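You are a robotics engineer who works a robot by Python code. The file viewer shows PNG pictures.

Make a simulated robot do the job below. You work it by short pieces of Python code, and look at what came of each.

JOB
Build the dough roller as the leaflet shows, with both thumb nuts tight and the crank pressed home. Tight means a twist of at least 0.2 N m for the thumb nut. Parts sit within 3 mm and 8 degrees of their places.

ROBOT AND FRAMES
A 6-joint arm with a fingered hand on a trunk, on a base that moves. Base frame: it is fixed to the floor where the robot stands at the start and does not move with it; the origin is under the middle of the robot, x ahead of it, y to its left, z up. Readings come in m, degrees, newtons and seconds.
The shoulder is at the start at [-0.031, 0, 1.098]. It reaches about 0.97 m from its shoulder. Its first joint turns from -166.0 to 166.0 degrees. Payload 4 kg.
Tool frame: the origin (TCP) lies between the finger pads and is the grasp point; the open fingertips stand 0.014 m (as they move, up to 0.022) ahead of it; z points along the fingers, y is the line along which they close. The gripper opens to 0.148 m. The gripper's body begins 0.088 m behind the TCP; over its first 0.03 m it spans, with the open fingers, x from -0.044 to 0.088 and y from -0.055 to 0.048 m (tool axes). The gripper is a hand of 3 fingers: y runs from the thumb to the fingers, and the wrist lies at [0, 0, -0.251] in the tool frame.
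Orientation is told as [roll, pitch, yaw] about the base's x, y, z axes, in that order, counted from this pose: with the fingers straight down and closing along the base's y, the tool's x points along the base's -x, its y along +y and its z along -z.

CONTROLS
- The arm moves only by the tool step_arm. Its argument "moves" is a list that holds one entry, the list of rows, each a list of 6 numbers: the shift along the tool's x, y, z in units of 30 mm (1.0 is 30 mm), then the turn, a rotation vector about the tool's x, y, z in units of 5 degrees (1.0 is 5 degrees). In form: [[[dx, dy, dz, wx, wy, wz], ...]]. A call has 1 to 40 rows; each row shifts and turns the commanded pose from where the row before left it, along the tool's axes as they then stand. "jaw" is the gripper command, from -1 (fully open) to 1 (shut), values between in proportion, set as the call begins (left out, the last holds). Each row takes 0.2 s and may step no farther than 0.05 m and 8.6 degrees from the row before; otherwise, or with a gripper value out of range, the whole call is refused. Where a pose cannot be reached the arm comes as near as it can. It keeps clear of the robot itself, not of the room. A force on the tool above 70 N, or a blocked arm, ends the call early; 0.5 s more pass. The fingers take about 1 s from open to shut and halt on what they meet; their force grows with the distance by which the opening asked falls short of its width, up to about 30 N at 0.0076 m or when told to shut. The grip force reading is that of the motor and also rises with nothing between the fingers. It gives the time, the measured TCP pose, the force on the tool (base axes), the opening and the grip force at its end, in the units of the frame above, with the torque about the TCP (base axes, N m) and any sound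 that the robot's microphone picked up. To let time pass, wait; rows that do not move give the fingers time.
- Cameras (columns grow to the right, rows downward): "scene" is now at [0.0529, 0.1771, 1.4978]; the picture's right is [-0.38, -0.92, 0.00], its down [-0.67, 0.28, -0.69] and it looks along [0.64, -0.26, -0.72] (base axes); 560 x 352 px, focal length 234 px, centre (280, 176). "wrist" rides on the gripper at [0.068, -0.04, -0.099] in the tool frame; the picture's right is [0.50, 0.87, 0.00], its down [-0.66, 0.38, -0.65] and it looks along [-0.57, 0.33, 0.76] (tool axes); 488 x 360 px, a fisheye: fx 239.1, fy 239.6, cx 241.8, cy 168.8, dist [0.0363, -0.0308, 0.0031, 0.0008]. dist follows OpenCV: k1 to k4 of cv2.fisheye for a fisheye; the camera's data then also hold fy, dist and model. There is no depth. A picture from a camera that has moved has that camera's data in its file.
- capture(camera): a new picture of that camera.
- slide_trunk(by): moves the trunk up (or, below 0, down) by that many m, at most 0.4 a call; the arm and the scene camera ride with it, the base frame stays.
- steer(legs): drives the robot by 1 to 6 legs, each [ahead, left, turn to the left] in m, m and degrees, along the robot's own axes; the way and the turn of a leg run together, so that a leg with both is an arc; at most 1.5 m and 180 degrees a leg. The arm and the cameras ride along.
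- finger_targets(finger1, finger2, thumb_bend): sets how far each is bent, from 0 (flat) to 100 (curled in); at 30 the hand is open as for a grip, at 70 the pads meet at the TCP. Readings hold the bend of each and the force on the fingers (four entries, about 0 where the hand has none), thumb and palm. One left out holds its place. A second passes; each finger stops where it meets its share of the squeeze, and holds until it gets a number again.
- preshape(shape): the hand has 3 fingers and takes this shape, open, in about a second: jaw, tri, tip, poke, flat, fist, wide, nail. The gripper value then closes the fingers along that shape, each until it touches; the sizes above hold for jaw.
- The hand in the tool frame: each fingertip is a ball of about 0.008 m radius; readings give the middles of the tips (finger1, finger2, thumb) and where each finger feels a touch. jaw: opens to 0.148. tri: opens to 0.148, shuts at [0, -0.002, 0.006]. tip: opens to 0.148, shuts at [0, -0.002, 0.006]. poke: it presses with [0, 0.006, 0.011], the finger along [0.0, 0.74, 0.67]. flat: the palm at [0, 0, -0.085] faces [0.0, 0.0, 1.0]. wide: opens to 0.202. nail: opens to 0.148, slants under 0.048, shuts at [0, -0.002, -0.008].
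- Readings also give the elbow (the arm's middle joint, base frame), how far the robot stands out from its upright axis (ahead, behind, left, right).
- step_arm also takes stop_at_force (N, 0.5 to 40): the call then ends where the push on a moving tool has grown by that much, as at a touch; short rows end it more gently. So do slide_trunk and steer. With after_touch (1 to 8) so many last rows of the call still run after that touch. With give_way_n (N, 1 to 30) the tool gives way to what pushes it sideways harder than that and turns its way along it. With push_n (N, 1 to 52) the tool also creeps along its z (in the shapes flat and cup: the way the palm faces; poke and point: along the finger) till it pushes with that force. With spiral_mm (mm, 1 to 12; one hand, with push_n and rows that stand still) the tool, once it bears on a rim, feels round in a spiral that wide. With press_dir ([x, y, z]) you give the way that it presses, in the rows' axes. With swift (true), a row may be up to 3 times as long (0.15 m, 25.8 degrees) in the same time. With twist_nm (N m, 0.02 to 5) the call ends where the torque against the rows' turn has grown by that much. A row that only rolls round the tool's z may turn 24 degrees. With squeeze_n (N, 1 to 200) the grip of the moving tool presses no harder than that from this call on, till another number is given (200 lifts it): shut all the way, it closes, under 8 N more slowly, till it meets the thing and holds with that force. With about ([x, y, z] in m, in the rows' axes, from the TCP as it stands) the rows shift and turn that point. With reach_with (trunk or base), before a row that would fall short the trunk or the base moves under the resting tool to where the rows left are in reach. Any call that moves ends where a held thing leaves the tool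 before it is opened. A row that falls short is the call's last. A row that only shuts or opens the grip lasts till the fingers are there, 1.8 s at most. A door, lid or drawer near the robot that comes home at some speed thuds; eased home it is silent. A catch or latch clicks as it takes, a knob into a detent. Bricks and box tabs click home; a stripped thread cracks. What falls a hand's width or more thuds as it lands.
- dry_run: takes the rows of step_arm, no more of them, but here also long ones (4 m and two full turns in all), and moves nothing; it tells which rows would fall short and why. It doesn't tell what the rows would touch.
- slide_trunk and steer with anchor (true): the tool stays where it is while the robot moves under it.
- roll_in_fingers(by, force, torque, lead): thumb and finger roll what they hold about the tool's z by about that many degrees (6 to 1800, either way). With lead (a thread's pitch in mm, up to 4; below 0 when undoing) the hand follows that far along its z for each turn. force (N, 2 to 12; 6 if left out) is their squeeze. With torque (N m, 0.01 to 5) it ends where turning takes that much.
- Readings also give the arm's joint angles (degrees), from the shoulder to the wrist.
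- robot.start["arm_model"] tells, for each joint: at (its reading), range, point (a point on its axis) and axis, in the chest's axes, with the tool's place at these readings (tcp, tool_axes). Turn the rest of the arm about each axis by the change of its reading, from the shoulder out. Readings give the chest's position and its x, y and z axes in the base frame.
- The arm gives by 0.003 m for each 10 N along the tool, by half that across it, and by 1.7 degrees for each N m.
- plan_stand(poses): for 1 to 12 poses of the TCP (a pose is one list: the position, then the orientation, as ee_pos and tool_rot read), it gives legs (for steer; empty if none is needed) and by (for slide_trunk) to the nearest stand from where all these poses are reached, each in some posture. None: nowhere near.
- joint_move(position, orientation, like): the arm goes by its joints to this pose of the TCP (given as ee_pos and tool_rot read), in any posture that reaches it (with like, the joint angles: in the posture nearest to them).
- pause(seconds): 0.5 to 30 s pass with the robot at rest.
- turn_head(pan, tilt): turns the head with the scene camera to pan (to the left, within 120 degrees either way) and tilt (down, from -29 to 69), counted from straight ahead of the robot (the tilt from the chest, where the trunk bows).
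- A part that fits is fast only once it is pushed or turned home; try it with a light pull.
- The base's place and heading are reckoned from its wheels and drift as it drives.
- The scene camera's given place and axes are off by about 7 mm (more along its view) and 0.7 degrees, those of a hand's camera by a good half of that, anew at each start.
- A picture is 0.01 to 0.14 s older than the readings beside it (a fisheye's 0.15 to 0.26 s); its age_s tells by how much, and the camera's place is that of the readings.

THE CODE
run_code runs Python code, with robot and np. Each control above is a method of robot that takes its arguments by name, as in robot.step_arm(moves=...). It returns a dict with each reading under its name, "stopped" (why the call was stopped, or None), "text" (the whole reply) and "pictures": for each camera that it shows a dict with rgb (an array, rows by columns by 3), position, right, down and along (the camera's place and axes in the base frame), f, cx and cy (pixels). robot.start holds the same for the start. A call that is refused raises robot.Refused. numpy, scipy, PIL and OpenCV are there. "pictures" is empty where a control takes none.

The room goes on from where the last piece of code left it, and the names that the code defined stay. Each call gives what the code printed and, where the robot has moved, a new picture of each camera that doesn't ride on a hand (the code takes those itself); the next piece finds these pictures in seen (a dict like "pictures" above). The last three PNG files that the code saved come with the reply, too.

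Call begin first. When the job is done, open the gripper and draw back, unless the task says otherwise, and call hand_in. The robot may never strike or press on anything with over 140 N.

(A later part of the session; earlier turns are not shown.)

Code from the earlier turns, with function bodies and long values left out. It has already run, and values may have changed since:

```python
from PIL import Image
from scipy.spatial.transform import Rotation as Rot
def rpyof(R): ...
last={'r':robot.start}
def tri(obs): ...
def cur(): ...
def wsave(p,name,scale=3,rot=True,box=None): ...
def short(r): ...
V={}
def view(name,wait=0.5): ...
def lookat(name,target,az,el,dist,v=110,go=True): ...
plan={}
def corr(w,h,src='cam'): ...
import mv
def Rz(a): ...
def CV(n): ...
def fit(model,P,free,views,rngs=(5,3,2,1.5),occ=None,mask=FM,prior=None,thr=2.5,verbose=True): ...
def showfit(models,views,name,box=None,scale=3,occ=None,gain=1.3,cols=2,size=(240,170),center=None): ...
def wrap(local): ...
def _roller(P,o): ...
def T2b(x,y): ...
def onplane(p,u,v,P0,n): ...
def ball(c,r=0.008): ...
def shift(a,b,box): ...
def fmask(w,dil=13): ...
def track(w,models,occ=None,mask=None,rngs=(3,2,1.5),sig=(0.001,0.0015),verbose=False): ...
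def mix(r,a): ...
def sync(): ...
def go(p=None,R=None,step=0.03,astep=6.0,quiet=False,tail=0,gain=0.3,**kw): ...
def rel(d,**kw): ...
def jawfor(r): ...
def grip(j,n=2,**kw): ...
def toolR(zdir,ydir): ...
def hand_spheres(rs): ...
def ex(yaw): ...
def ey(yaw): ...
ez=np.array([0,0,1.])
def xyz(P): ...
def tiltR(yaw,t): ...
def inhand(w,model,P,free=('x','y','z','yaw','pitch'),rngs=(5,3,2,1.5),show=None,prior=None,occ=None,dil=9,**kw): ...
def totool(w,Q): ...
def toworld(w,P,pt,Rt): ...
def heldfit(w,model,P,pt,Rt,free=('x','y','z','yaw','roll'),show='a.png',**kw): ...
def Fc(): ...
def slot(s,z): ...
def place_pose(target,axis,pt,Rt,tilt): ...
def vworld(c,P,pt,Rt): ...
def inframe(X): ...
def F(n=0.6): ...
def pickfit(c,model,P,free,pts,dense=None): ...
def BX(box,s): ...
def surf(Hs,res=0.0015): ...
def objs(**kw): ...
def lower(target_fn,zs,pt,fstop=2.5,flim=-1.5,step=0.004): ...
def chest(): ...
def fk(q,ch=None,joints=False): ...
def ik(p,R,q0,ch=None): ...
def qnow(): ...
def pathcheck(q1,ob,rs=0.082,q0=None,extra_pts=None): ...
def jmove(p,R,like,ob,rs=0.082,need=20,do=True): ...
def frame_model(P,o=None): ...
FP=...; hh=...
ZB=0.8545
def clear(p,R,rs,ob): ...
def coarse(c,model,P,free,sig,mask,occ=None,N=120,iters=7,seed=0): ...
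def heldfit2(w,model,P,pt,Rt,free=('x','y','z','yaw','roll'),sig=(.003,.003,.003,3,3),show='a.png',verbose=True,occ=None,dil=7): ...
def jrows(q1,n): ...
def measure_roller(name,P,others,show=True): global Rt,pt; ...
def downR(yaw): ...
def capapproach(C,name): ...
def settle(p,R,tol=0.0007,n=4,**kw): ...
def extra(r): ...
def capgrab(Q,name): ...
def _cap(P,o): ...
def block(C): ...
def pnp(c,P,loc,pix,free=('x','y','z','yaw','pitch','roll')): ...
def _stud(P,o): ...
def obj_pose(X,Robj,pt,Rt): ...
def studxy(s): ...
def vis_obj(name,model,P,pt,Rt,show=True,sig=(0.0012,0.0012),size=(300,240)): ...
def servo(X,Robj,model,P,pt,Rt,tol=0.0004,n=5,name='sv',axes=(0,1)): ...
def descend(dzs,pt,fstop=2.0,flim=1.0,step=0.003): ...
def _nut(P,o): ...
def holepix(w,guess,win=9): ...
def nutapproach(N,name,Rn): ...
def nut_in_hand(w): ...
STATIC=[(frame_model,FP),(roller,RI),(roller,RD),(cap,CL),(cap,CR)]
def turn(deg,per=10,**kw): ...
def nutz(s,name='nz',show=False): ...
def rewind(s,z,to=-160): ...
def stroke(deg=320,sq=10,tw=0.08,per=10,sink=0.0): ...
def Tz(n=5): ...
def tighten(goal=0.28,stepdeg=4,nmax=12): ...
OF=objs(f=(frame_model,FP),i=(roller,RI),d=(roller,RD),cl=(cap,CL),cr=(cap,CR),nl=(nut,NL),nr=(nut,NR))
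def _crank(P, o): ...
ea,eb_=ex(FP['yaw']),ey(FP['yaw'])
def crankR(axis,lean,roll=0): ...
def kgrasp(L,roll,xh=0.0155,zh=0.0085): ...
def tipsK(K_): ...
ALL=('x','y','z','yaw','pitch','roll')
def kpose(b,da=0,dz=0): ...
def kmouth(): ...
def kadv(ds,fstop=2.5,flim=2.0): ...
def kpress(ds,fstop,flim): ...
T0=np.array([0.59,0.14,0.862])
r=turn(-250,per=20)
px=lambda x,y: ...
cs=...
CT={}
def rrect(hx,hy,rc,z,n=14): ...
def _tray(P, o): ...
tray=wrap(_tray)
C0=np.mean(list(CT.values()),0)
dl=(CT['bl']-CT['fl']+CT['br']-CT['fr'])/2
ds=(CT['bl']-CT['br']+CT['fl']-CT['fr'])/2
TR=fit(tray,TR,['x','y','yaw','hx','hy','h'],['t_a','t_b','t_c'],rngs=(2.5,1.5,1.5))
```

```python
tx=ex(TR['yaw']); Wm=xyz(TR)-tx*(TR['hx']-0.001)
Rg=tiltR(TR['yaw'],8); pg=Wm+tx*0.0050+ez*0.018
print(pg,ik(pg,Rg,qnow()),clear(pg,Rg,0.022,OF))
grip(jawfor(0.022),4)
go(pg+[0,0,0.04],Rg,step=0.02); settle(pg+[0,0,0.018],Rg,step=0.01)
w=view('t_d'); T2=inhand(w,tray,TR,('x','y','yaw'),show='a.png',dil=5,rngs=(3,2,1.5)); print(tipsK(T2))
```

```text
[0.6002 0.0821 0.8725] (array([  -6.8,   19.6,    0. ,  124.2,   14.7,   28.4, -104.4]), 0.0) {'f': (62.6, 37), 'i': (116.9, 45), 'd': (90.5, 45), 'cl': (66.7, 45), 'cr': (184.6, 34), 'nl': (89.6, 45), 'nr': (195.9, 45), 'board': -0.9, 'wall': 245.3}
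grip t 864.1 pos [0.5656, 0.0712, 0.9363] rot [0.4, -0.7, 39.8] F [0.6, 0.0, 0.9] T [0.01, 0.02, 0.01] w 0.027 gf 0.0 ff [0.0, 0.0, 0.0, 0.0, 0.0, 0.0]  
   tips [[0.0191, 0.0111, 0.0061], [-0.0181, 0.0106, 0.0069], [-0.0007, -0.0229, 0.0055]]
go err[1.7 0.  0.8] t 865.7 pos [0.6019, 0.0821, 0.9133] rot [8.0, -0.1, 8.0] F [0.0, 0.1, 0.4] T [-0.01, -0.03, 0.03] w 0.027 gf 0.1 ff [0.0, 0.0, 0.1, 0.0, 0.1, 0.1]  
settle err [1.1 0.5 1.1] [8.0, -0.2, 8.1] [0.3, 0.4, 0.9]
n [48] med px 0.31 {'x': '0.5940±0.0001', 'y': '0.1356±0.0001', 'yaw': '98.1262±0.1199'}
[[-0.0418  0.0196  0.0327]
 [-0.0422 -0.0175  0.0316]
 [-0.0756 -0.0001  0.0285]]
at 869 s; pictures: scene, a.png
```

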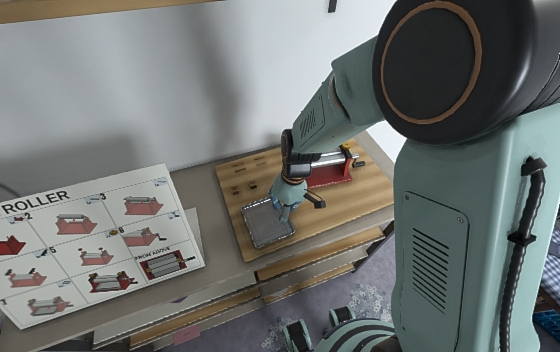

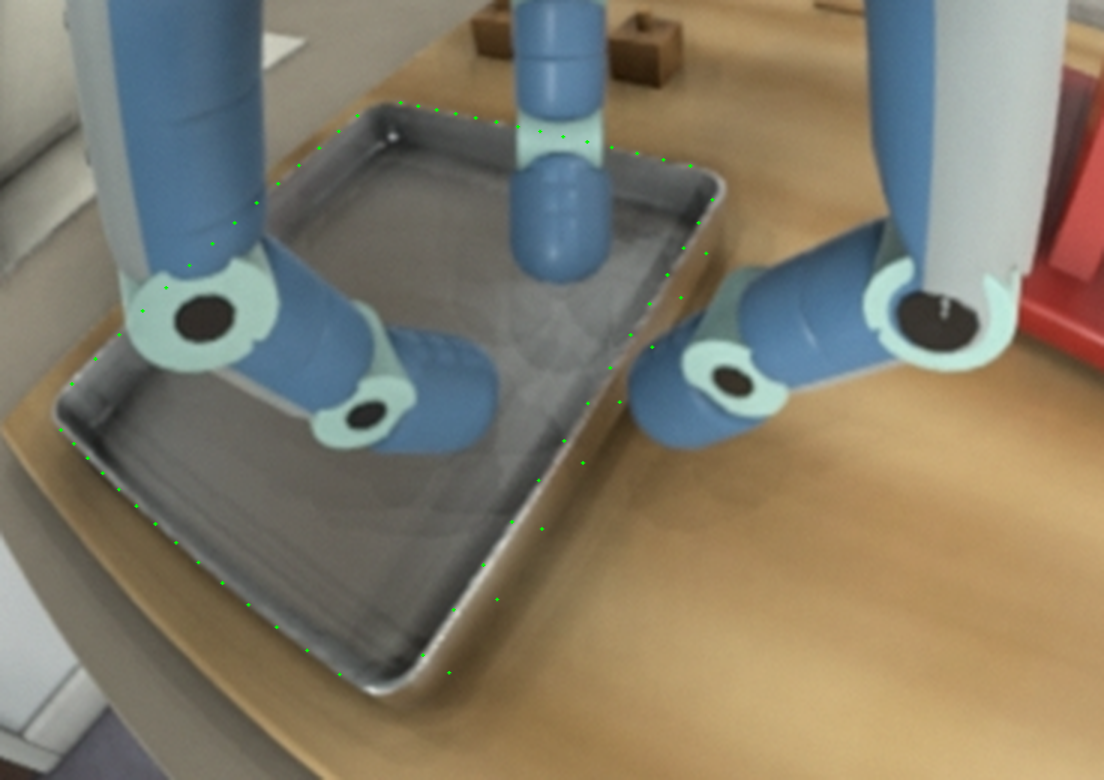

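```python
pg2=pg+np.array([0.0007,0.0002,0])
settle(pg2+[0,0,0.004],Rg,step=0.005)
for dz in (0.002,0.002):
    r=rel([0,0,-dz],step=0.003,stop_at_force=2.0,gain=0.15,quiet=True); f,t=F(); print(cur()[0]-pg2,f,last['r'].get('touch'),last['r']['finger forces'])
    if r['stopped'] or f[2]>0.9: break
print(tipsK(TR))
T0_,F0_=Tz(4); print(T0_,F0_)
grip(1,8,squeeze_n=20); print(last['r'].get('touch'))
w=view('t_e'); T2=inhand(w,tray,TR,ALL,show='a.png',dil=5,rngs=(3,2,1.5)); print(tipsK(T2),last['r']['mean force'])
```

```text
settle err [-0.  -0.7 -0.1] [7.9, 0.2, 8.1] [0.9, 1.0, 0.0]
[ 0.0003 -0.0004  0.0009] [-0.12 -0.35 -0.21] None [0.0, 0.1, 0.0, 0.1, 0.0, 0.0]
[ 0.0019  0.0002 -0.0009] [ 0.14 -0.15  0.09] None [0.0, 0.1, 0.1, 0.0, 0.0, 0.0]
[[-0.0412  0.0165  0.0127]
 [-0.0417 -0.0207  0.0117]
 [-0.075  -0.0033  0.0085]]
[ 0.005  -0.01   -0.0125] [-0.2175 -0.1075 -0.125 ]
grip t 877.2 pos [0.6027, 0.0822, 0.8715] rot [7.9, 0.4, 8.2] F [-0.2, -0.9, 0.6] T [-0.01, 0.03, 0.0] w 0.0038 gf 19.7 ff [0.1, 0.0, 0.0, 0.1, 17.7, 0.1]  
   tips [[0.0054, 0.0032, 0.0048], [-0.0069, 0.0033, 0.0045], [0.0003, -0.0107, 0.0047]]
[None, None, [-0.0003, -0.0059, 0.0065]]
Traceback (most recent call last):
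  File "code29", line 5, in inhand
    Q=fit(model,P,list(free),[c],rngs=rngs,mask=fmask(w,dil),prior=prior,occ=occ,**kw)
  File "code21", line 18, in fit
    so=least_squares(res,np.zeros(len(free)),loss='cauchy',max_nfev=8); P=un(so.x)
  File "code21", line 14, in res
    Q=un(x)
  File "code21", line 12, in un
    Q=dict(P); Q.update({k:P[k]+x[i]*sc[i] for i,k in enumerate(free)}); return Q
                           ~^^^
KeyError: 'pitch'
at 878 s; pictures: scene
```

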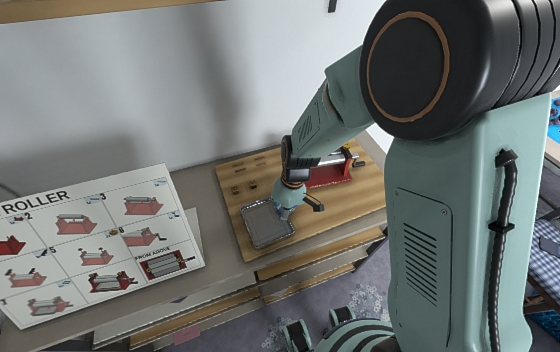

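```python
TR.update(pitch=0.,roll=0.); w=V['t_e']
T2=inhand(w,tray,TR,ALL,show='b.png',dil=5,rngs=(3,2,1.5)); print(tipsK(T2),last['r']['mean force'])
ptt,Rtt=totool(w,T2); print(ptt,Rtt)
rel([0,0,0.008],step=0.003); T1_,F1_=Tz(4); print(T1_-T0_,F1_-F0_)
w=view('t_f'); Q,pt_,Rt_=heldfit2(w,tray,TR,ptt,Rtt,free=ALL,sig=(.002,.002,.003,2,4,2),dil=5)
print(pt_,np.degrees(Rot.from_matrix(Rtt.T@Rt_).as_rotvec()),last['r']['gripper_width'],last['r'].get('touch'))
```

```text
n [41] med px 0.09 {'x': '0.5926±0.0001', 'y': '0.1363±0.0004', 'z': '0.8537±0.0003', 'yaw': '98.5766±0.1410', 'pitch': '0.0802±0.2449', 'roll': '0.5105±0.2493'}
[[-0.0512  0.0035  0.0135]
 [-0.0512 -0.0088  0.0137]
 [-0.065  -0.0015  0.0116]] [-0.07, -0.41, 0.79]
[0.0022 0.052  0.0252] [[ 0.0066  1.     -0.0019]
 [ 0.9903 -0.0062  0.1389]
 [ 0.1389 -0.0028 -0.9903]]
go err[-0.4  0.7  0.6] t 878.7 pos [0.6008, 0.0828, 0.8807] rot [7.8, 0.2, 8.2] F [0.0, 0.2, -0.9] T [-0.06, -0.03, -0.03] w 0.0037 gf 19.8 ff [0.0, 0.1, 0.1, 0.1, 18.2, 0.0]  
[-0.0525  0.015   0.015 ] [ 0.0725 -0.0775 -1.0125]
n [46] med px 0.17 {'x': '0.5926±0.0001', 'y': '0.1361±0.0004', 'z': '0.8588±0.0003', 'yaw': '-0.3490±0.1440', 'pitch': '0.0591±0.2233', 'roll': '-3.8659±0.2199'}
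[0.0004 0.0505 0.029 ] [ 0.6477  3.81   -0.3655] 0.0037 [None, None, [0.0001, -0.0054, 0.006]]
at 881 s; pictures: scene, b.png, a.png
```

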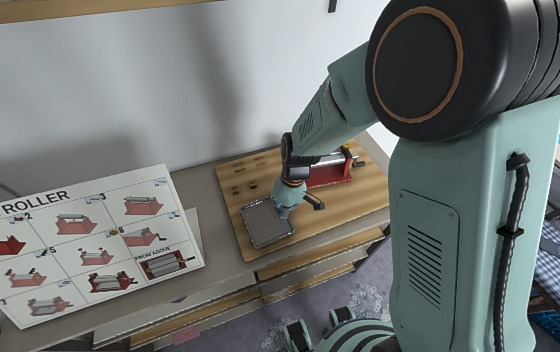

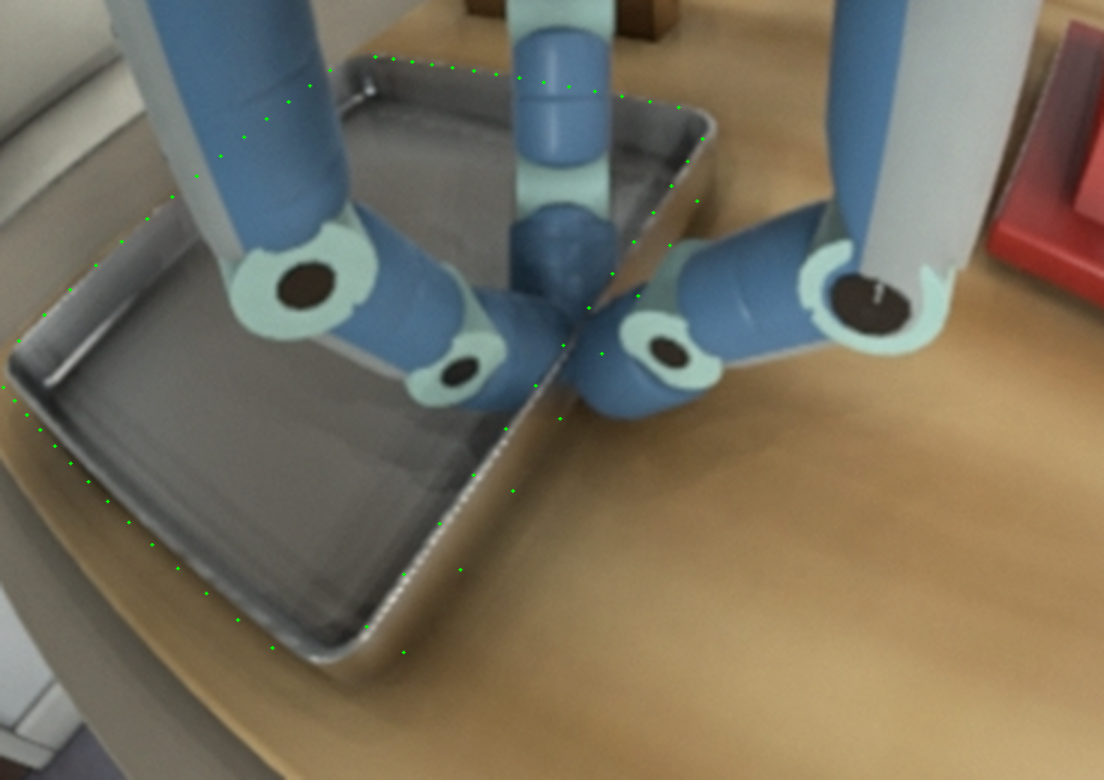

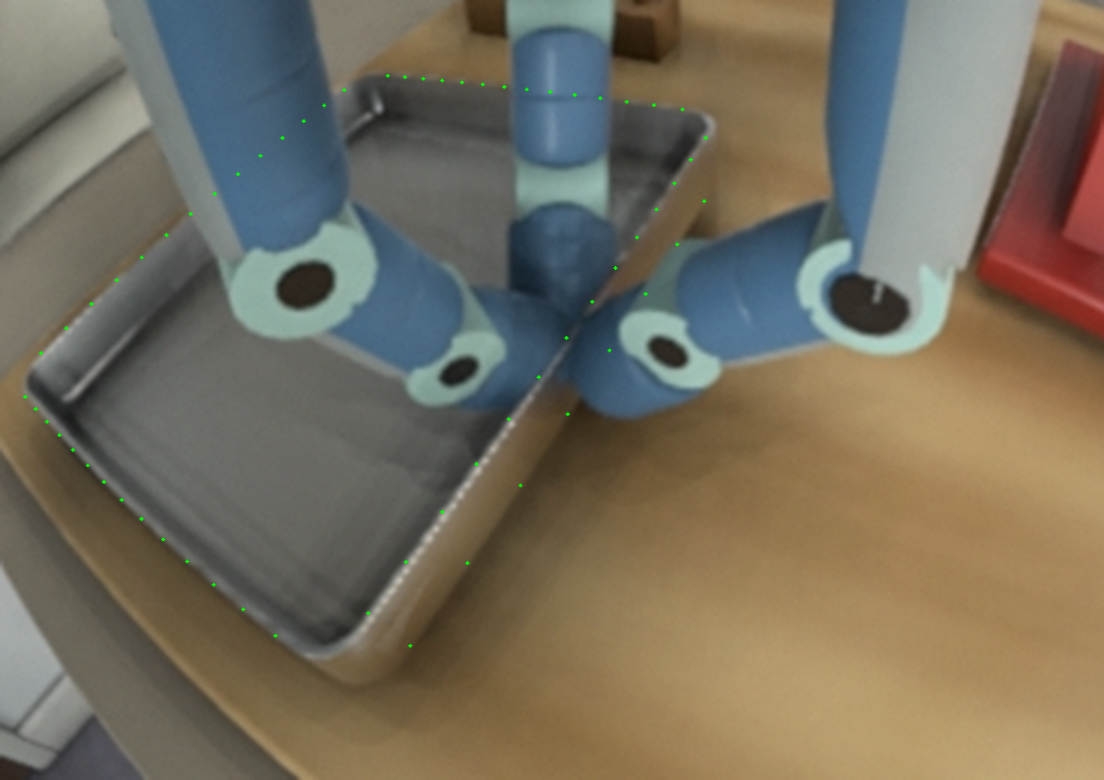

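```python
grip(1,3,squeeze_n=28)
def tfit(name,show='a.png',sig=(.002,.002,.004,2,2,5),wait=0.7):
    global ptt,Rtt
    w=view(name,wait); Q,pt_,Rt_=heldfit2(w,tray,TR,ptt,Rtt,free=ALL,sig=sig,dil=5,show=show,verbose=False)
    ptt,Rtt=pt_,Rt_; Rw=w['tR']@Rtt; X=w['tp']+w['tR']@ptt
    print(name,'pt',ptt,'world eul',Rot.from_matrix(Rw).as_euler('xyz',degrees=True).round(1),'near z %.4f far z %.4f'%((X-Rw[:,0]*0.059)[2],(X+Rw[:,0]*0.059)[2]),'F',last['r']['mean force'],'T',last['r']['ft_torque'],last['r']['gripper_width'],last['r']['gripper_force'])
    return X,Rw
ptt,Rtt=pt_,Rt_
for i in range(2):
    rel([0,0,0.007],step=0.003,quiet=True); tfit('t_g')
```

```text
grip t 881.9 pos [0.6007, 0.0828, 0.8806] rot [7.8, 0.2, 8.2] F [-0.3, -0.7, -1.6] T [-0.07, -0.03, 0.02] w 0.0043 gf 28.1 ff [0.0, 0.0, 0.0, 0.1, 25.0, 0.0]  
   tips [[0.004, 0.0027, 0.0049], [-0.0052, 0.0028, 0.0053], [0.001, -0.0104, 0.0041]]
t_g pt [0.0002 0.051  0.0297] world eul [ 0.1  4.5 98.4] near z 0.8695 far z 0.8603 F [-0.09, 0.18, -0.97] T [-0.06, 0.01, -0.02] 0.0043 28.5
t_g pt [-0.0014  0.0505  0.033 ] world eul [-2.8  6.5 96.7] near z 0.8747 far z 0.8613 F [-0.42, -0.01, -0.99] T [-0.06, -0.04, 0.0] 0.0043 28.1
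at 885 s; pictures: scene, a.png
```

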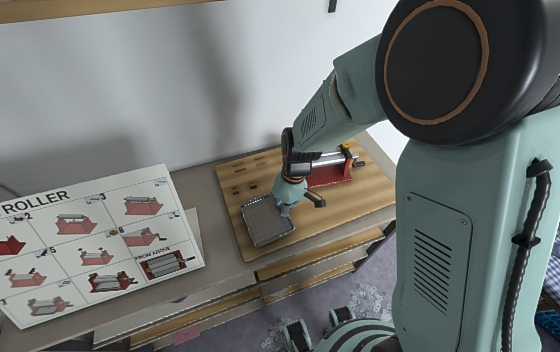

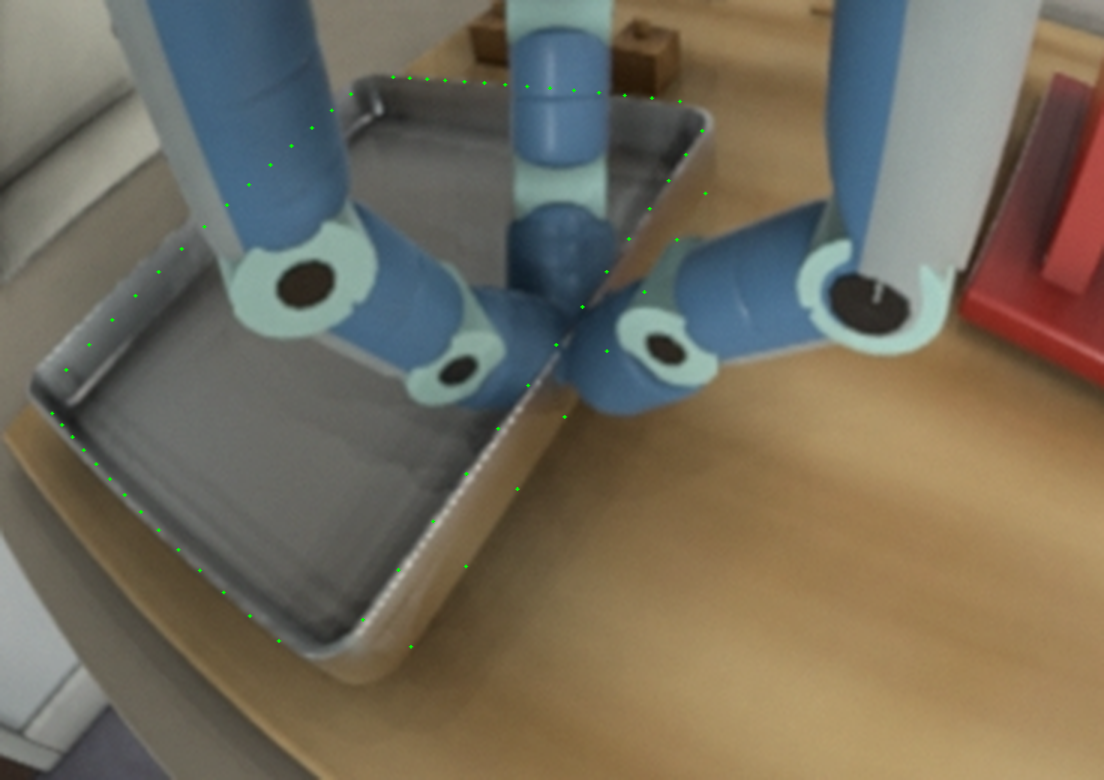

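```python
def _tray(P,o):
    hx,hy,h,rc,t=[P[k] for k in('hx','hy','h','rc','t')]
    L=[]
    # of each wall take the rim edge that lies farther from the camera (a true outline)
    for s in (1,-1):
        y=s*hy if s*o[1]<hy else s*(hy-t); L.append(mv.seg((-hx+rc,y,h),(hx-rc,y,h),22,0.02))
        x=s*hx if s*o[0]<hx else s*(hx-t); L.append(mv.seg((x,-hy+rc,h),(x,hy-rc,h),26,0.02))
    for sx in (1,-1):
        for sy in (1,-1):
            c=np.array([sx*(hx-rc),sy*(hy-rc),h]); an=np.radians([15,35,55,75]); n=np.stack([sx*np.cos(an),sy*np.sin(an),0*an],1)
            m=((o-c)*n).sum(1)<0
            if m.any(): L.append(((c+n*rc)[m],np.cross(n,ez)[m]))
    return L,[np.array([[sx*(hx-0.003),sy*(hy-0.003),z] for sx in(1,-1) for sy in(1,-1) for z in(0.0,h-0.001)])]
tray=wrap(_tray); TR.update(t=0.002,rc=0.006)
TR=fit(tray,TR,['x','y','yaw','hx','hy','h','t','rc'],['t_a','t_b','t_c','t_d'],rngs=(2,1.5,1.5))
ptt,Rtt=np.array([0.0004,0.0508,0.0295]),Rg.T@Rot.from_euler('xyz',[0,4.5,98.3],degrees=True).as_matrix()
def tfit(name,show='a.png',wait=0.7,new=True,rngs=(3,2,1.5,1.5)):
    global ptt,Rtt
    w=view(name,wait) if new else V[name]
    Q=inhand(w,tray,toworld(w,TR,ptt,Rtt),ALL,rngs=rngs,dil=5,show=None)
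    if show: showfit([(tray,Q)],[corr(w,hh,'tool')],show,box=(110,20,470,280),scale=3,cols=1)
    ptt,Rtt=totool(w,Q); Rw=w['tR']@Rtt; X=w['tp']+w['tR']@ptt
    print(name,'pt',ptt,'world eul',Rot.from_matrix(Rw).as_euler('xyz',degrees=True).round(1),'near z %.4f far z %.4f'%((X-Rw[:,0]*0.059)[2],(X+Rw[:,0]*0.059)[2]),'F',last['r']['mean force'],last['r']['gripper_width'])
    return X,Rw
tfit('t_g',new=False); tfit('t_h',wait=2)
```

```text
Traceback (most recent call last):
  File "code137", line 15, in <module>
    TR=fit(tray,TR,['x','y','yaw','hx','hy','h','t','rc'],['t_a','t_b','t_c','t_d'],rngs=(2,1.5,1.5))
  File "code21", line 18, in fit
    so=least_squares(res,np.zeros(len(free)),loss='cauchy',max_nfev=8); P=un(so.x)
  File "code21", line 15, in res
    out=[((proj(c,model(Q,c['position'])[0][m[0]])-m[1])*m[2]).sum(1)/0.5 for c,m in zip(C,M) if len(m[0])]
                  ~~~~~~~~~~~~~~~~~~~~~~~~~^^^^^^
IndexError: index 106 is out of bounds for axis 0 with size 106
at 885 s; pictures: none, as the robot has not moved
```

```python
def _tray(P,o):
    hx,hy,h,rc,t=[P[k] for k in('hx','hy','h','rc','t')]
    L=[]
    for s in (1,-1):
        y=s*hy if s*o[1]<0.07 else s*(hy-t); L.append(mv.seg((-hx+rc,y,h),(hx-rc,y,h),22,0.02))
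        x=s*hx if s*o[0]<0.059 else s*(hx-t); L.append(mv.seg((x,-hy+rc,h),(x,hy-rc,h),26,0.02))
    for sx in (1,-1):
        for sy in (1,-1):
            c=np.array([sx*(hx-rc),sy*(hy-rc),h]); an=np.radians([15,35,55,75]); n=np.stack([sx*np.cos(an),sy*np.sin(an),0*an],1)
            rr=np.where(((o-c)*n).sum(1)<0,rc,rc-t)
            L.append((c+n*rr[:,None],np.cross(n,ez)))
    return L,[np.array([[sx*(hx-0.004),sy*(hy-0.004),z] for sx in(1,-1) for sy in(1,-1) for z in(0.0,h-0.001)])]
tray=wrap(_tray); TR.update(t=0.002,rc=0.006)
TR=fit(tray,TR,['x','y','yaw','hx','hy','h','t','rc'],['t_a','t_b','t_c','t_d'],rngs=(2,1.5,1.5))
ptt,Rtt=np.array([0.0004,0.0508,0.0295]),Rg.T@Rot.from_euler('xyz',[0,4.5,98.3],degrees=True).as_matrix()
def tfit(name,show='a.png',wait=0.7,new=True,rngs=(3,2,1.5,1.5)):
    global ptt,Rtt
    w=view(name,wait) if new else V[name]
    Q=inhand(w,tray,toworld(w,TR,ptt,Rtt),ALL,rngs=rngs,dil=5,show=None)
    if show: showfit([(tray,Q)],[corr(w,hh,'tool')],show,box=(110,20,470,280),scale=3,cols=1)
    ptt,Rtt=totool(w,Q); Rw=w['tR']@Rtt; X=w['tp']+w['tR']@ptt
    print(name,'pt',ptt,'world eul',Rot.from_matrix(Rw).as_euler('xyz',degrees=True).round(1),'near z %.4f far z %.4f'%((X-Rw[:,0]*0.059)[2],(X+Rw[:,0]*0.059)[2]),'F',last['r']['mean force'],last['r']['gripper_width'])
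    return X,Rw
tfit('t_g',new=False); tfit('t_h',wait=2)
```

```text
n [91, 101, 109, 45] med px 0.24 {'x': '0.5929±0.0001', 'y': '0.1354±0.0001', 'yaw': '98.1052±0.0765', 'hx': '0.0595±0.0001', 'hy': '0.0703±0.0001', 'h': '0.0176±0.0001', 't': '0.0022±0.0001', 'rc': '0.0074±0.0004'}
n [80] med px 0.19 {'x': '0.5939±0.0001', 'y': '0.1373±0.0003', 'z': '0.8706±0.0003', 'yaw': '0.1039±0.1092', 'pitch': '0.0359±0.1474', 'roll': '1.4786±0.1754'}
t_g pt [-0.0001  0.0512  0.0304] world eul [ 0.   3.2 98.5] near z 0.8740 far z 0.8673 F [-0.42, -0.01, -0.99] 0.0043
n [80] med px 0.21 {'x': '0.5939±0.0001', 'y': '0.1371±0.0004', 'z': '0.8708±0.0003', 'yaw': '-0.0021±0.1089', 'pitch': '-0.0144±0.1495', 'roll': '-0.1136±0.2214'}
t_h pt [-0.0001  0.0511  0.0302] world eul [ 0.   3.3 98.5] near z 0.8742 far z 0.8674 F [0.23, 0.2, -1.23] 0.0043
at 887 s; pictures: scene, a.png
```

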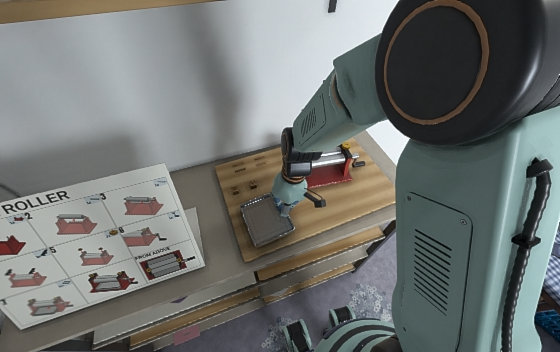

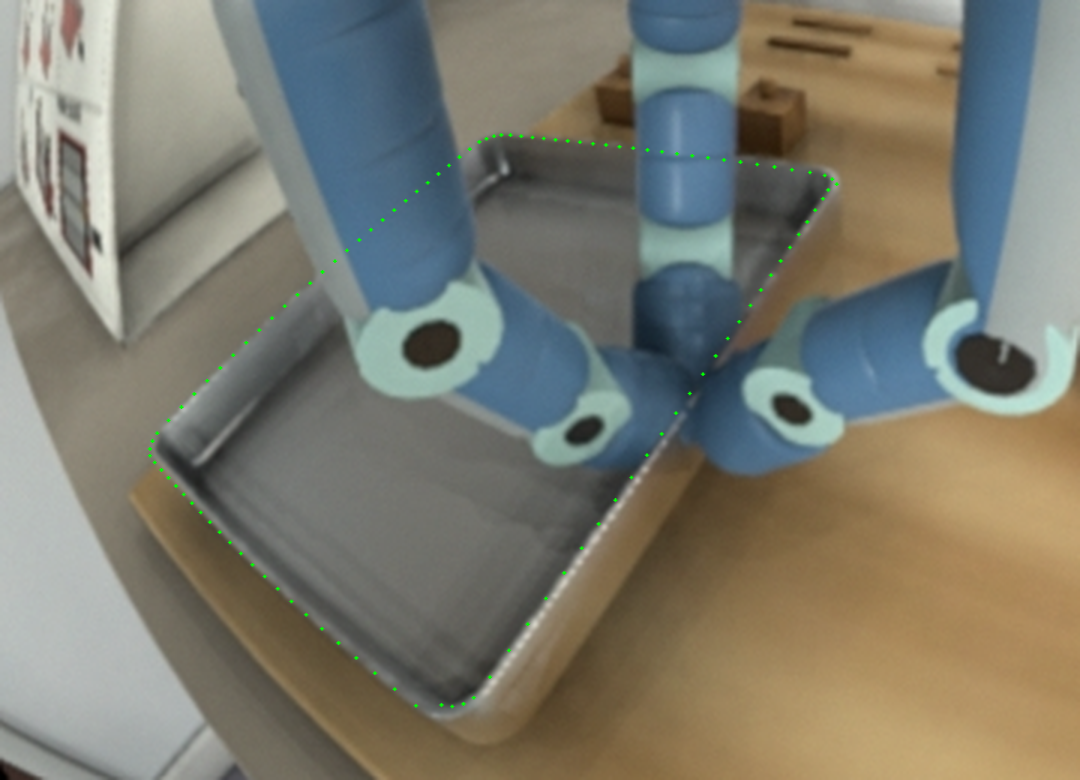

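```python
def tpose(a,b,z,yaw=0.,pitch=0.): 
    return obj_pose(Fc()+ea*a+eb_*b+ez*z,Rz(FP['yaw']+yaw)@Rot.from_euler('y',pitch,degrees=True).as_matrix(),ptt,Rtt)
path=[obj_pose(np.array([0.588,0.135,0.892]),Rz(y),ptt,Rtt) for y in (98,73,48,23,FP['yaw'])]+[tpose(-0.145,0.1,0.888),tpose(-0.145,0,0.885)]
q=qnow()
for p,R in path+[tpose(-0.135,0,0.871),tpose(-0.06,0,0.87),tpose(-0.02,0,0.869),tpose(-0.01,0,0.869),tpose(-0.002,0,0.869)]:
    q,e=ik(p,R,q); print(p,rpyof(R).round(0),q,e,clear(p,R,[0.006,0.006,0.011],OF))
print(Fc(),FP)
```

```text
[0.5955 0.0796 0.9118] [11.  0.  8.] [  -4.7   14.3    0.   124.2   18.4   34.9 -108.5] 0.0 {'f': (84.8, 34), 'i': (128.8, 34), 'd': (97.6, 34), 'cl': (80.6, 45), 'cr': (184.9, 33), 'nl': (98.7, 45), 'nr': (196.0, 45), 'board': 39.3, 'wall': 248.7}
[0.5714 0.0816 0.9118] [ 11.   0. -17.] [ -5.8   9.7   0.  132.4  21.6  26.4 -86.2] 0.0 {'f': (103.7, 19), 'i': (147.5, 19), 'd': (120.5, 19), 'cl': (102.6, 19), 'cr': (204.1, 45), 'nl': (126.2, 19), 'nr': (216.7, 45), 'board': 39.3, 'wall': 282.8}
[0.5504 0.0936 0.9118] [ 11.   0. -42.] [-10.7   6.1   0.  138.8  16.9  18.3 -53. ] 0.0 {'f': (119.4, 19), 'i': (164.4, 19), 'd': (136.8, 19), 'cl': (118.6, 19), 'cr': (233.0, 45), 'nl': (144.0, 19), 'nr': (247.3, 45), 'board': 39.3, 'wall': 307.3}
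[0.5364 0.1134 0.9118] [ 11.   0. -67.] [-18.7   4.7   0.  141.7  -7.4  14.1   2.5] 0.0 {'f': (141.8, 19), 'i': (187.7, 19), 'd': (159.3, 19), 'cl': (141.9, 19), 'cr': (252.8, 19), 'nl': (167.9, 19), 'nr': (267.5, 19), 'board': 39.3, 'wall': 330.9}
[0.5321 0.138  0.9118] [ 11.   0. -93.] [-27.5   6.2   0.  140.  -31.2  18.5  59. ] 0.0 {'f': (163.1, 19), 'i': (212.6, 19), 'd': (184.4, 19), 'cl': (167.2, 19), 'cr': (276.3, 19), 'nl': (192.8, 19), 'nr': (291.8, 19), 'board': 39.3, 'wall': 340.1}
[0.538  0.0292 0.9078] [ 11.   0. -93.] [ -6.4   3.4   0.  144.5 -12.1  12.4  20.9] 0.0 {'f': (127.3, 29), 'i': (177.2, 19), 'd': (144.9, 19), 'cl': (134.9, 19), 'cr': (185.8, 19), 'nl': (162.2, 19), 'nr': (207.9, 19), 'board': 35.3, 'wall': 342.3}
[ 0.5331 -0.0707  0.9048] [ 11.   0. -93.] [ 14.4   4.4   0.  144.3  21.1  12.6 -31.1] 0.0 {'f': (126.5, 14), 'i': (176.5, 4), 'd': (144.2, 4), 'cl': (137.9, 4), 'cr': (137.9, 19), 'nl': (165.6, 4), 'nr': (165.9, 19), 'board': 32.3, 'wall': 354.7}
[ 0.5431 -0.0712  0.8908] [ 11.   0. -93.] [ 13.9   7.8   0.  143.   24.3  10.5 -34. ] 0.0 {'f': (113.8, 13), 'i': (165.2, 4), 'd': (132.8, 4), 'cl': (128.6, 4), 'cr': (128.7, 19), 'nl': (157.4, 4), 'nr': (157.7, 19), 'board': 18.3, 'wall': 344.8}
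[ 0.618  -0.0749  0.8898] [ 11.   0. -93.] [ 11.6  14.7   0.  129.8  12.9  16.2 -20.3] 0.0 {'f': (40.6, 14), 'i': (90.4, 4), 'd': (58.0, 4), 'cl': (58.5, 4), 'cr': (58.8, 19), 'nl': (87.1, 4), 'nr': (87.4, 19), 'board': 17.3, 'wall': 270.1}
[ 0.658  -0.0768  0.8888] [ 11.   0. -93.] [ 10.8  18.6   0.  122.3   9.8  19.6 -16.4] 0.0 {'f': (7.5, 14), 'i': (50.5, 4), 'd': (18.2, 4), 'cl': (28.9, 4), 'cr': (29.6, 19), 'nl': (53.3, 3), 'nr': (53.6, 18), 'board': 16.3, 'wall': 230.3}
[ 0.668  -0.0773  0.8888] [ 11.   0. -93.] [ 10.6  19.5   0.  120.4   9.2  20.5 -15.6] 0.0 {'f': (5.7, 29), 'i': (40.6, 4), 'd': (8.4, 4), 'cl': (24.6, 4), 'cr': (25.4, 19), 'nl': (45.3, 3), 'nr': (45.6, 18), 'board': 16.3, 'wall': 220.4}
[ 0.676  -0.0777  0.8888] [ 11.   0. -93.] [ 10.4  20.3   0.  118.9   8.8  21.2 -15. ] 0.0 {'f': (3.8, 44), 'i': (32.7, 4), 'd': (0.6, 4), 'cl': (22.4, 3), 'cr': (23.2, 18), 'nl': (39.3, 3), 'nr': (39.7, 18), 'board': 16.3, 'wall': 212.4}
[ 0.7338 -0.0808  0.    ] {'x': np.float64(0.7338130325997995), 'y': np.float64(-0.08079038929876953), 'yaw': np.float64(-2.803727238487332), 'z0': np.float64(0.8680223318717251), 'hd': np.float64(0.06352594495302234), 'hw': np.float64(0.09949015635594516), 'th': np.float64(0.00986421381629013), 'bi': np.float64(0.07219437861776029), 'bo': np.float64(0.08383647370796803), 'tw': np.float64(0.039814058924501634), 'bw': np.float64(0.04956803426244019), 'zt': np.float64(0.9470831044117926), 'sa': np.float64(0.015954799738546303), 'sw': np.float64(0.004934531645050078), 'zs': np.float64(0.9203126287914977), 'sr': np.float64(0.002621304157780162), 'zp': 0.969, 'zk': np.float64(0.9170923193856013)}
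at 887 s; pictures: none, as the robot has not moved
```

```python
for i,(p,R) in enumerate(path):
    r=go(p,R,step=0.015,astep=4,quiet=(i<6))
    if r['stopped'] or short(r): break
tfit('t_i',show='b.png')
c,Qv=vis_obj('t_i',tray,TR,ptt,Rtt,size=(420,300))
```

```text
go err[ 0.2  0.2 -1.2] t 899.2 pos [0.5333, -0.0705, 0.9036] rot [11.3, 0.1, -93.1] F [-0.8, -1.0, -1.4] T [0.02, 0.08, 0.0] w 0.0044 gf 27.6 ff [0.0, 0.0, 0.0, 0.1, 25.3, 0.0]  
n [82] med px 0.27 {'x': '0.5885±0.0004', 'y': '-0.0734±0.0001', 'z': '0.8825±0.0003', 'yaw': '0.2018±0.1611', 'pitch': '1.2855±0.2063', 'roll': '-0.2282±0.2034'}
t_i pt [-0.0002  0.0504  0.0312] world eul [-0.5  1.2 -2.7] near z 0.8838 far z 0.8813 F [0.04, -0.1, -1.14] 0.0044
t_i read [-0.1455  0.0003  0.8825] vis [-0.1445 -0.0002  0.8831] rot [-0.6  1.2  0.1] F [0.0, 0.0, -1.16]
at 900 s; pictures: scene, b.png, a.png
```

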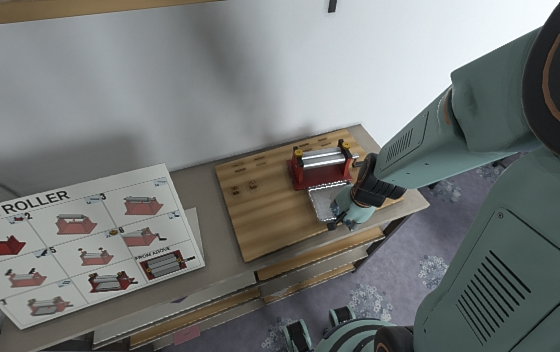

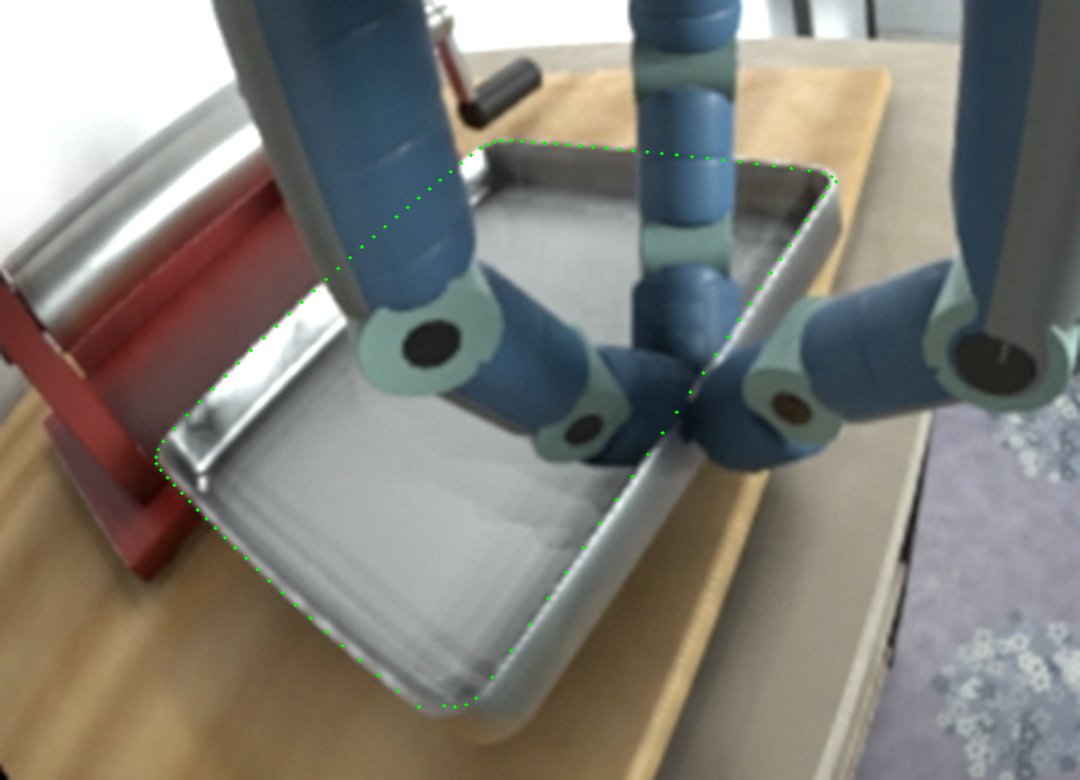

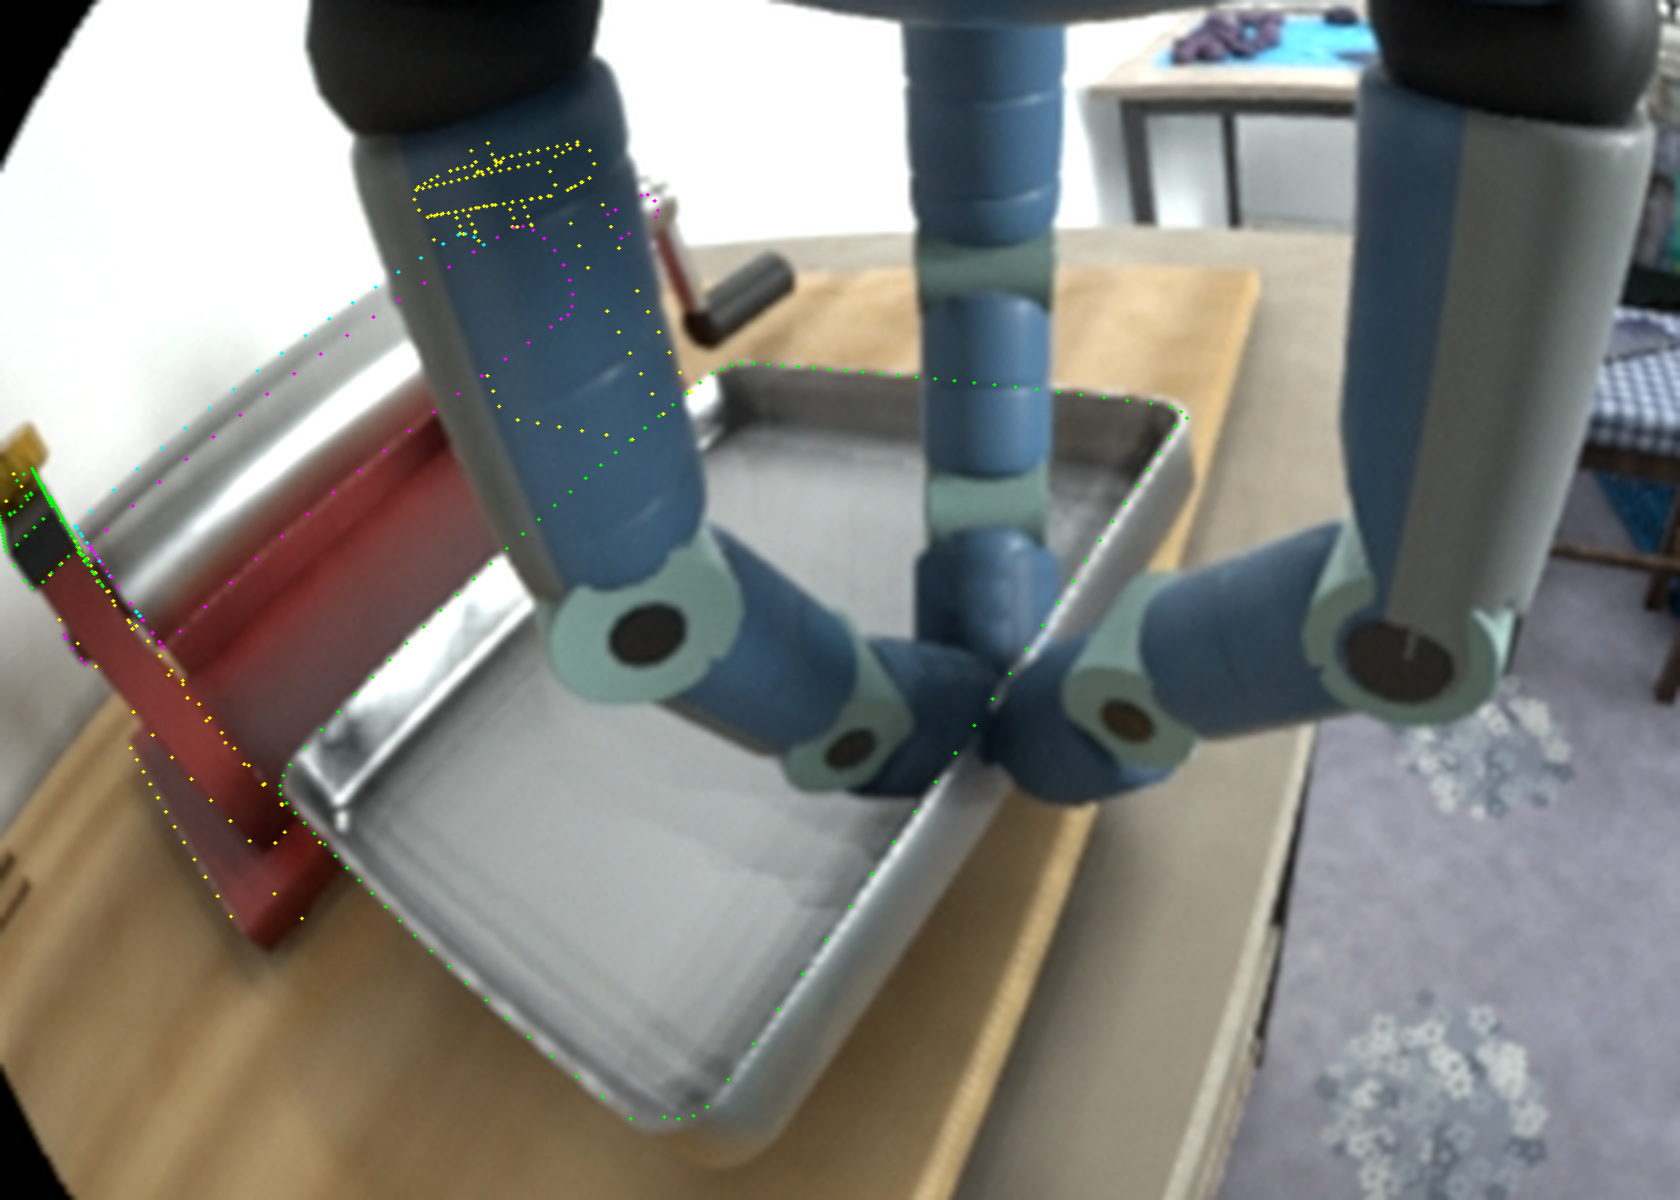

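```python
go(*tpose(-0.13,0,0.8745),step=0.008)
settle(*tpose(-0.116,0,0.8735),step=0.005,stop_at_force=3)
tfit('t_j',show=None)
c,Qv=vis_obj('t_j',tray,TR,ptt,Rtt,show=False)
print('back corners',[inframe(xyz(Qv)+Qv['R0']@np.array([0.059,s*0.0703,0])) for s in (1,-1)])
showfit([(tray,Qv)]+STATIC,[c],'a.png',box=(300,20,488,260),scale=5,cols=1,gain=1.2)
s=robot.capture(camera='scene')['pictures']['scene']; Image.fromarray(s['rgb']).crop((270,125,400,245)).resize((1040,960),Image.LANCZOS).save('s.png')
```

```text
go err[-0.   0.1 -0.4] t 901.4 pos [0.5481, -0.0712, 0.8937] rot [12.3, 0.7, -93.2] F [-0.1, 0.0, -1.5] T [-0.01, 0.05, 0.0] w 0.0044 gf 28.0 ff [0.1, 0.1, 0.0, 0.0, 25.5, 0.0]  
settle err [-0.5  0.7  0.1] [12.5, 0.4, -93.3] [-0.4, -0.7, -2.1]
n [82] med px 0.25 {'x': '0.6173±0.0004', 'y': '-0.0744±0.0001', 'z': '0.8735±0.0003', 'yaw': '-0.0221±0.1496', 'pitch': '0.2084±0.1992', 'roll': '-0.0514±0.2013'}
t_j pt [-0.0001  0.0502  0.0311] world eul [-0.2  0.2 -2.9] near z 0.8737 far z 0.8732 F [-0.06, 0.24, -1.18] 0.0044
t_j read [-0.1167  0.0006  0.8735] vis [-0.1151 -0.0001  0.8731] rot [-0.2  0.2 -0.1] F [-0.19, -0.15, -1.03]
back corners [array([-0.056 ,  0.0701,  0.8727]), array([-0.0563, -0.0705,  0.8732])]
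at 905 s; pictures: scene, a.png, s.png
```

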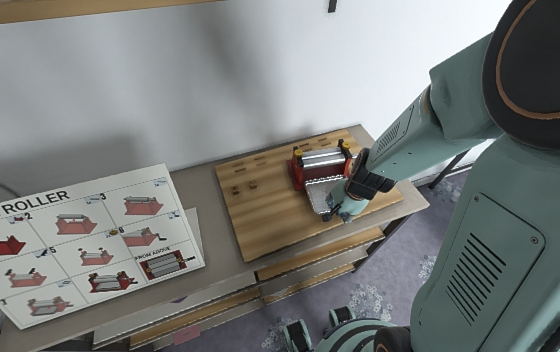

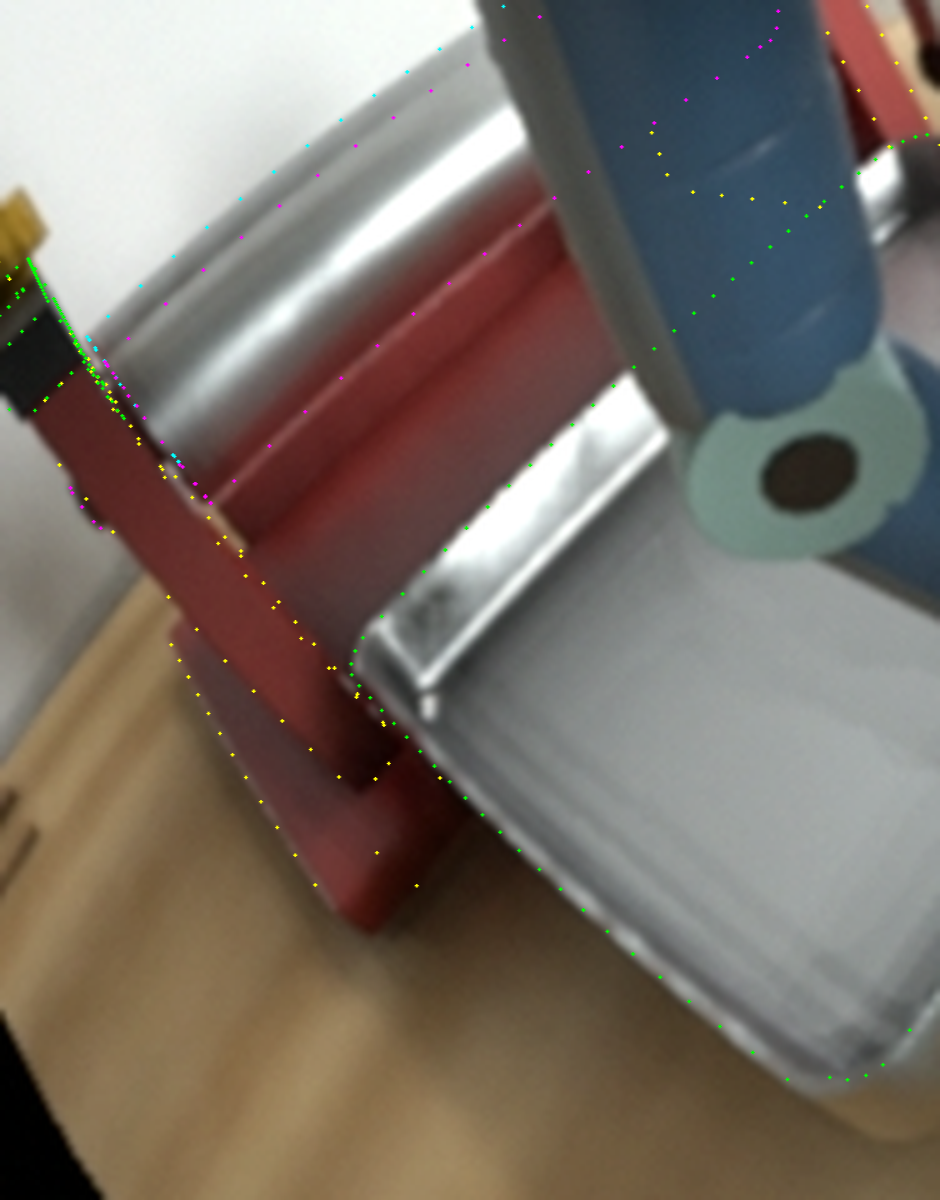

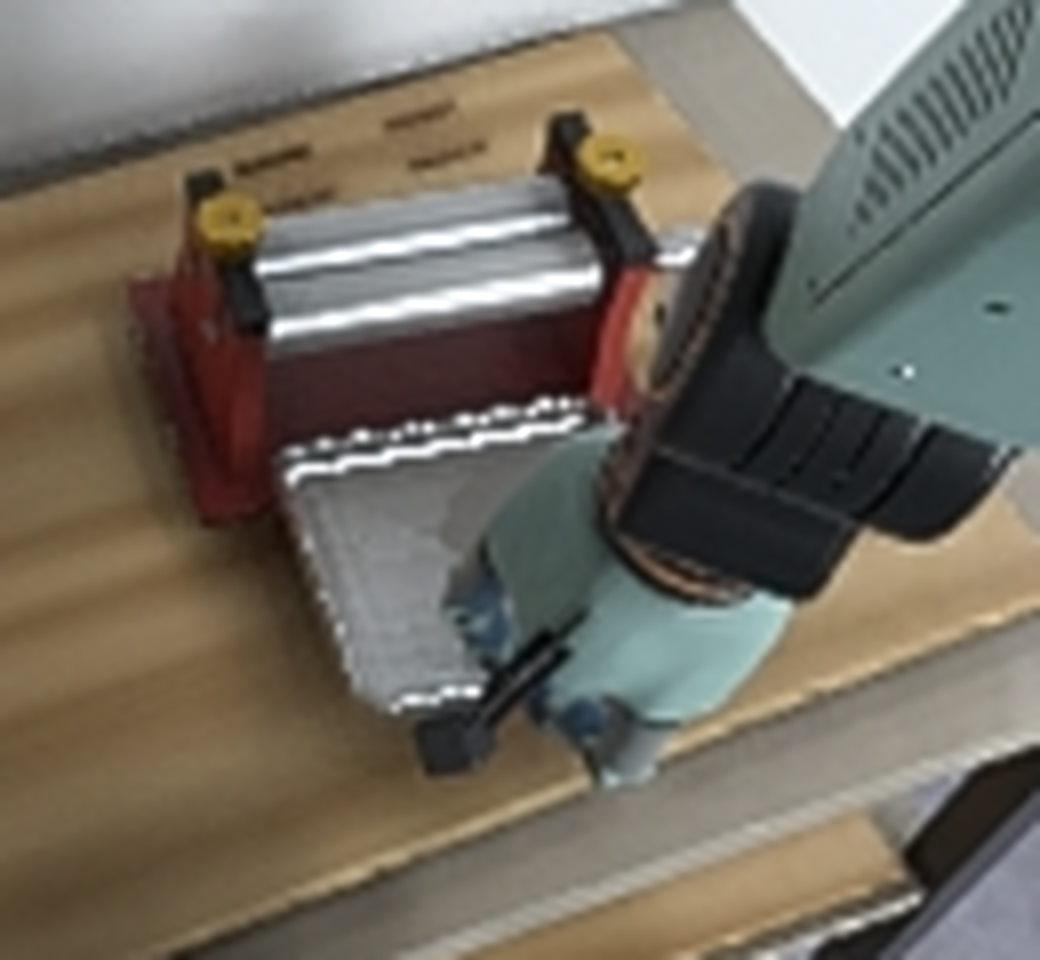

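```python
def tnow():
    p_,R_=cur(); return inframe(p_+R_@ptt)
for a,z in [(-0.10,0.873),(-0.085,0.872),(-0.055,0.871),(-0.025,0.8705)]:
    r=go(*tpose(a,0.0004,z),step=0.004,stop_at_force=2.5,quiet=True,gain=0.3)
    f,t=F(); print(tnow(),(Rz(FP['yaw']).T@f).round(1),t,extra(r))
    if r['stopped'] or np.hypot(f[0],f[1])>1.8: break
tfit('t_k',show=None)
c,Qv=vis_obj('t_k',tray,TR,ptt,Rtt,size=(420,300))
```

```text
[-0.1008  0.0015  0.8718] [-0.2  0.3 -1. ] [-0.01  0.04  0.01] {}
[-0.084   0.0011  0.8715] [ 0.2 -0.4 -0.9] [-0.02  0.07  0.01] {}
[-0.0565  0.0012  0.8733] [ 0.3  0.  -1. ] [-0.02  0.09 -0.03] {}
[-0.0238 -0.0015  0.8711] [-0.   0.2 -1.1] [ 0.    0.06 -0.04] {}
n [59] med px 0.16 {'x': '0.7104±0.0003', 'y': '-0.0818±0.0001', 'z': '0.8706±0.0003', 'yaw': '-0.3652±0.1490', 'pitch': '0.0437±0.2385', 'roll': '-0.5847±0.2318'}
t_k pt [-0.0006  0.0506  0.0317] world eul [-0.4 -0.3 -3.1] near z 0.8703 far z 0.8708 F [0.19, -0.29, -1.16] 0.0044
t_k read [-0.0233 -0.0021  0.8706] vis [-0.0217 -0.0012  0.8698] rot [-0.4 -0.3 -0.3] F [-0.02, 0.06, -1.13]
at 915 s; pictures: scene, a.png
```

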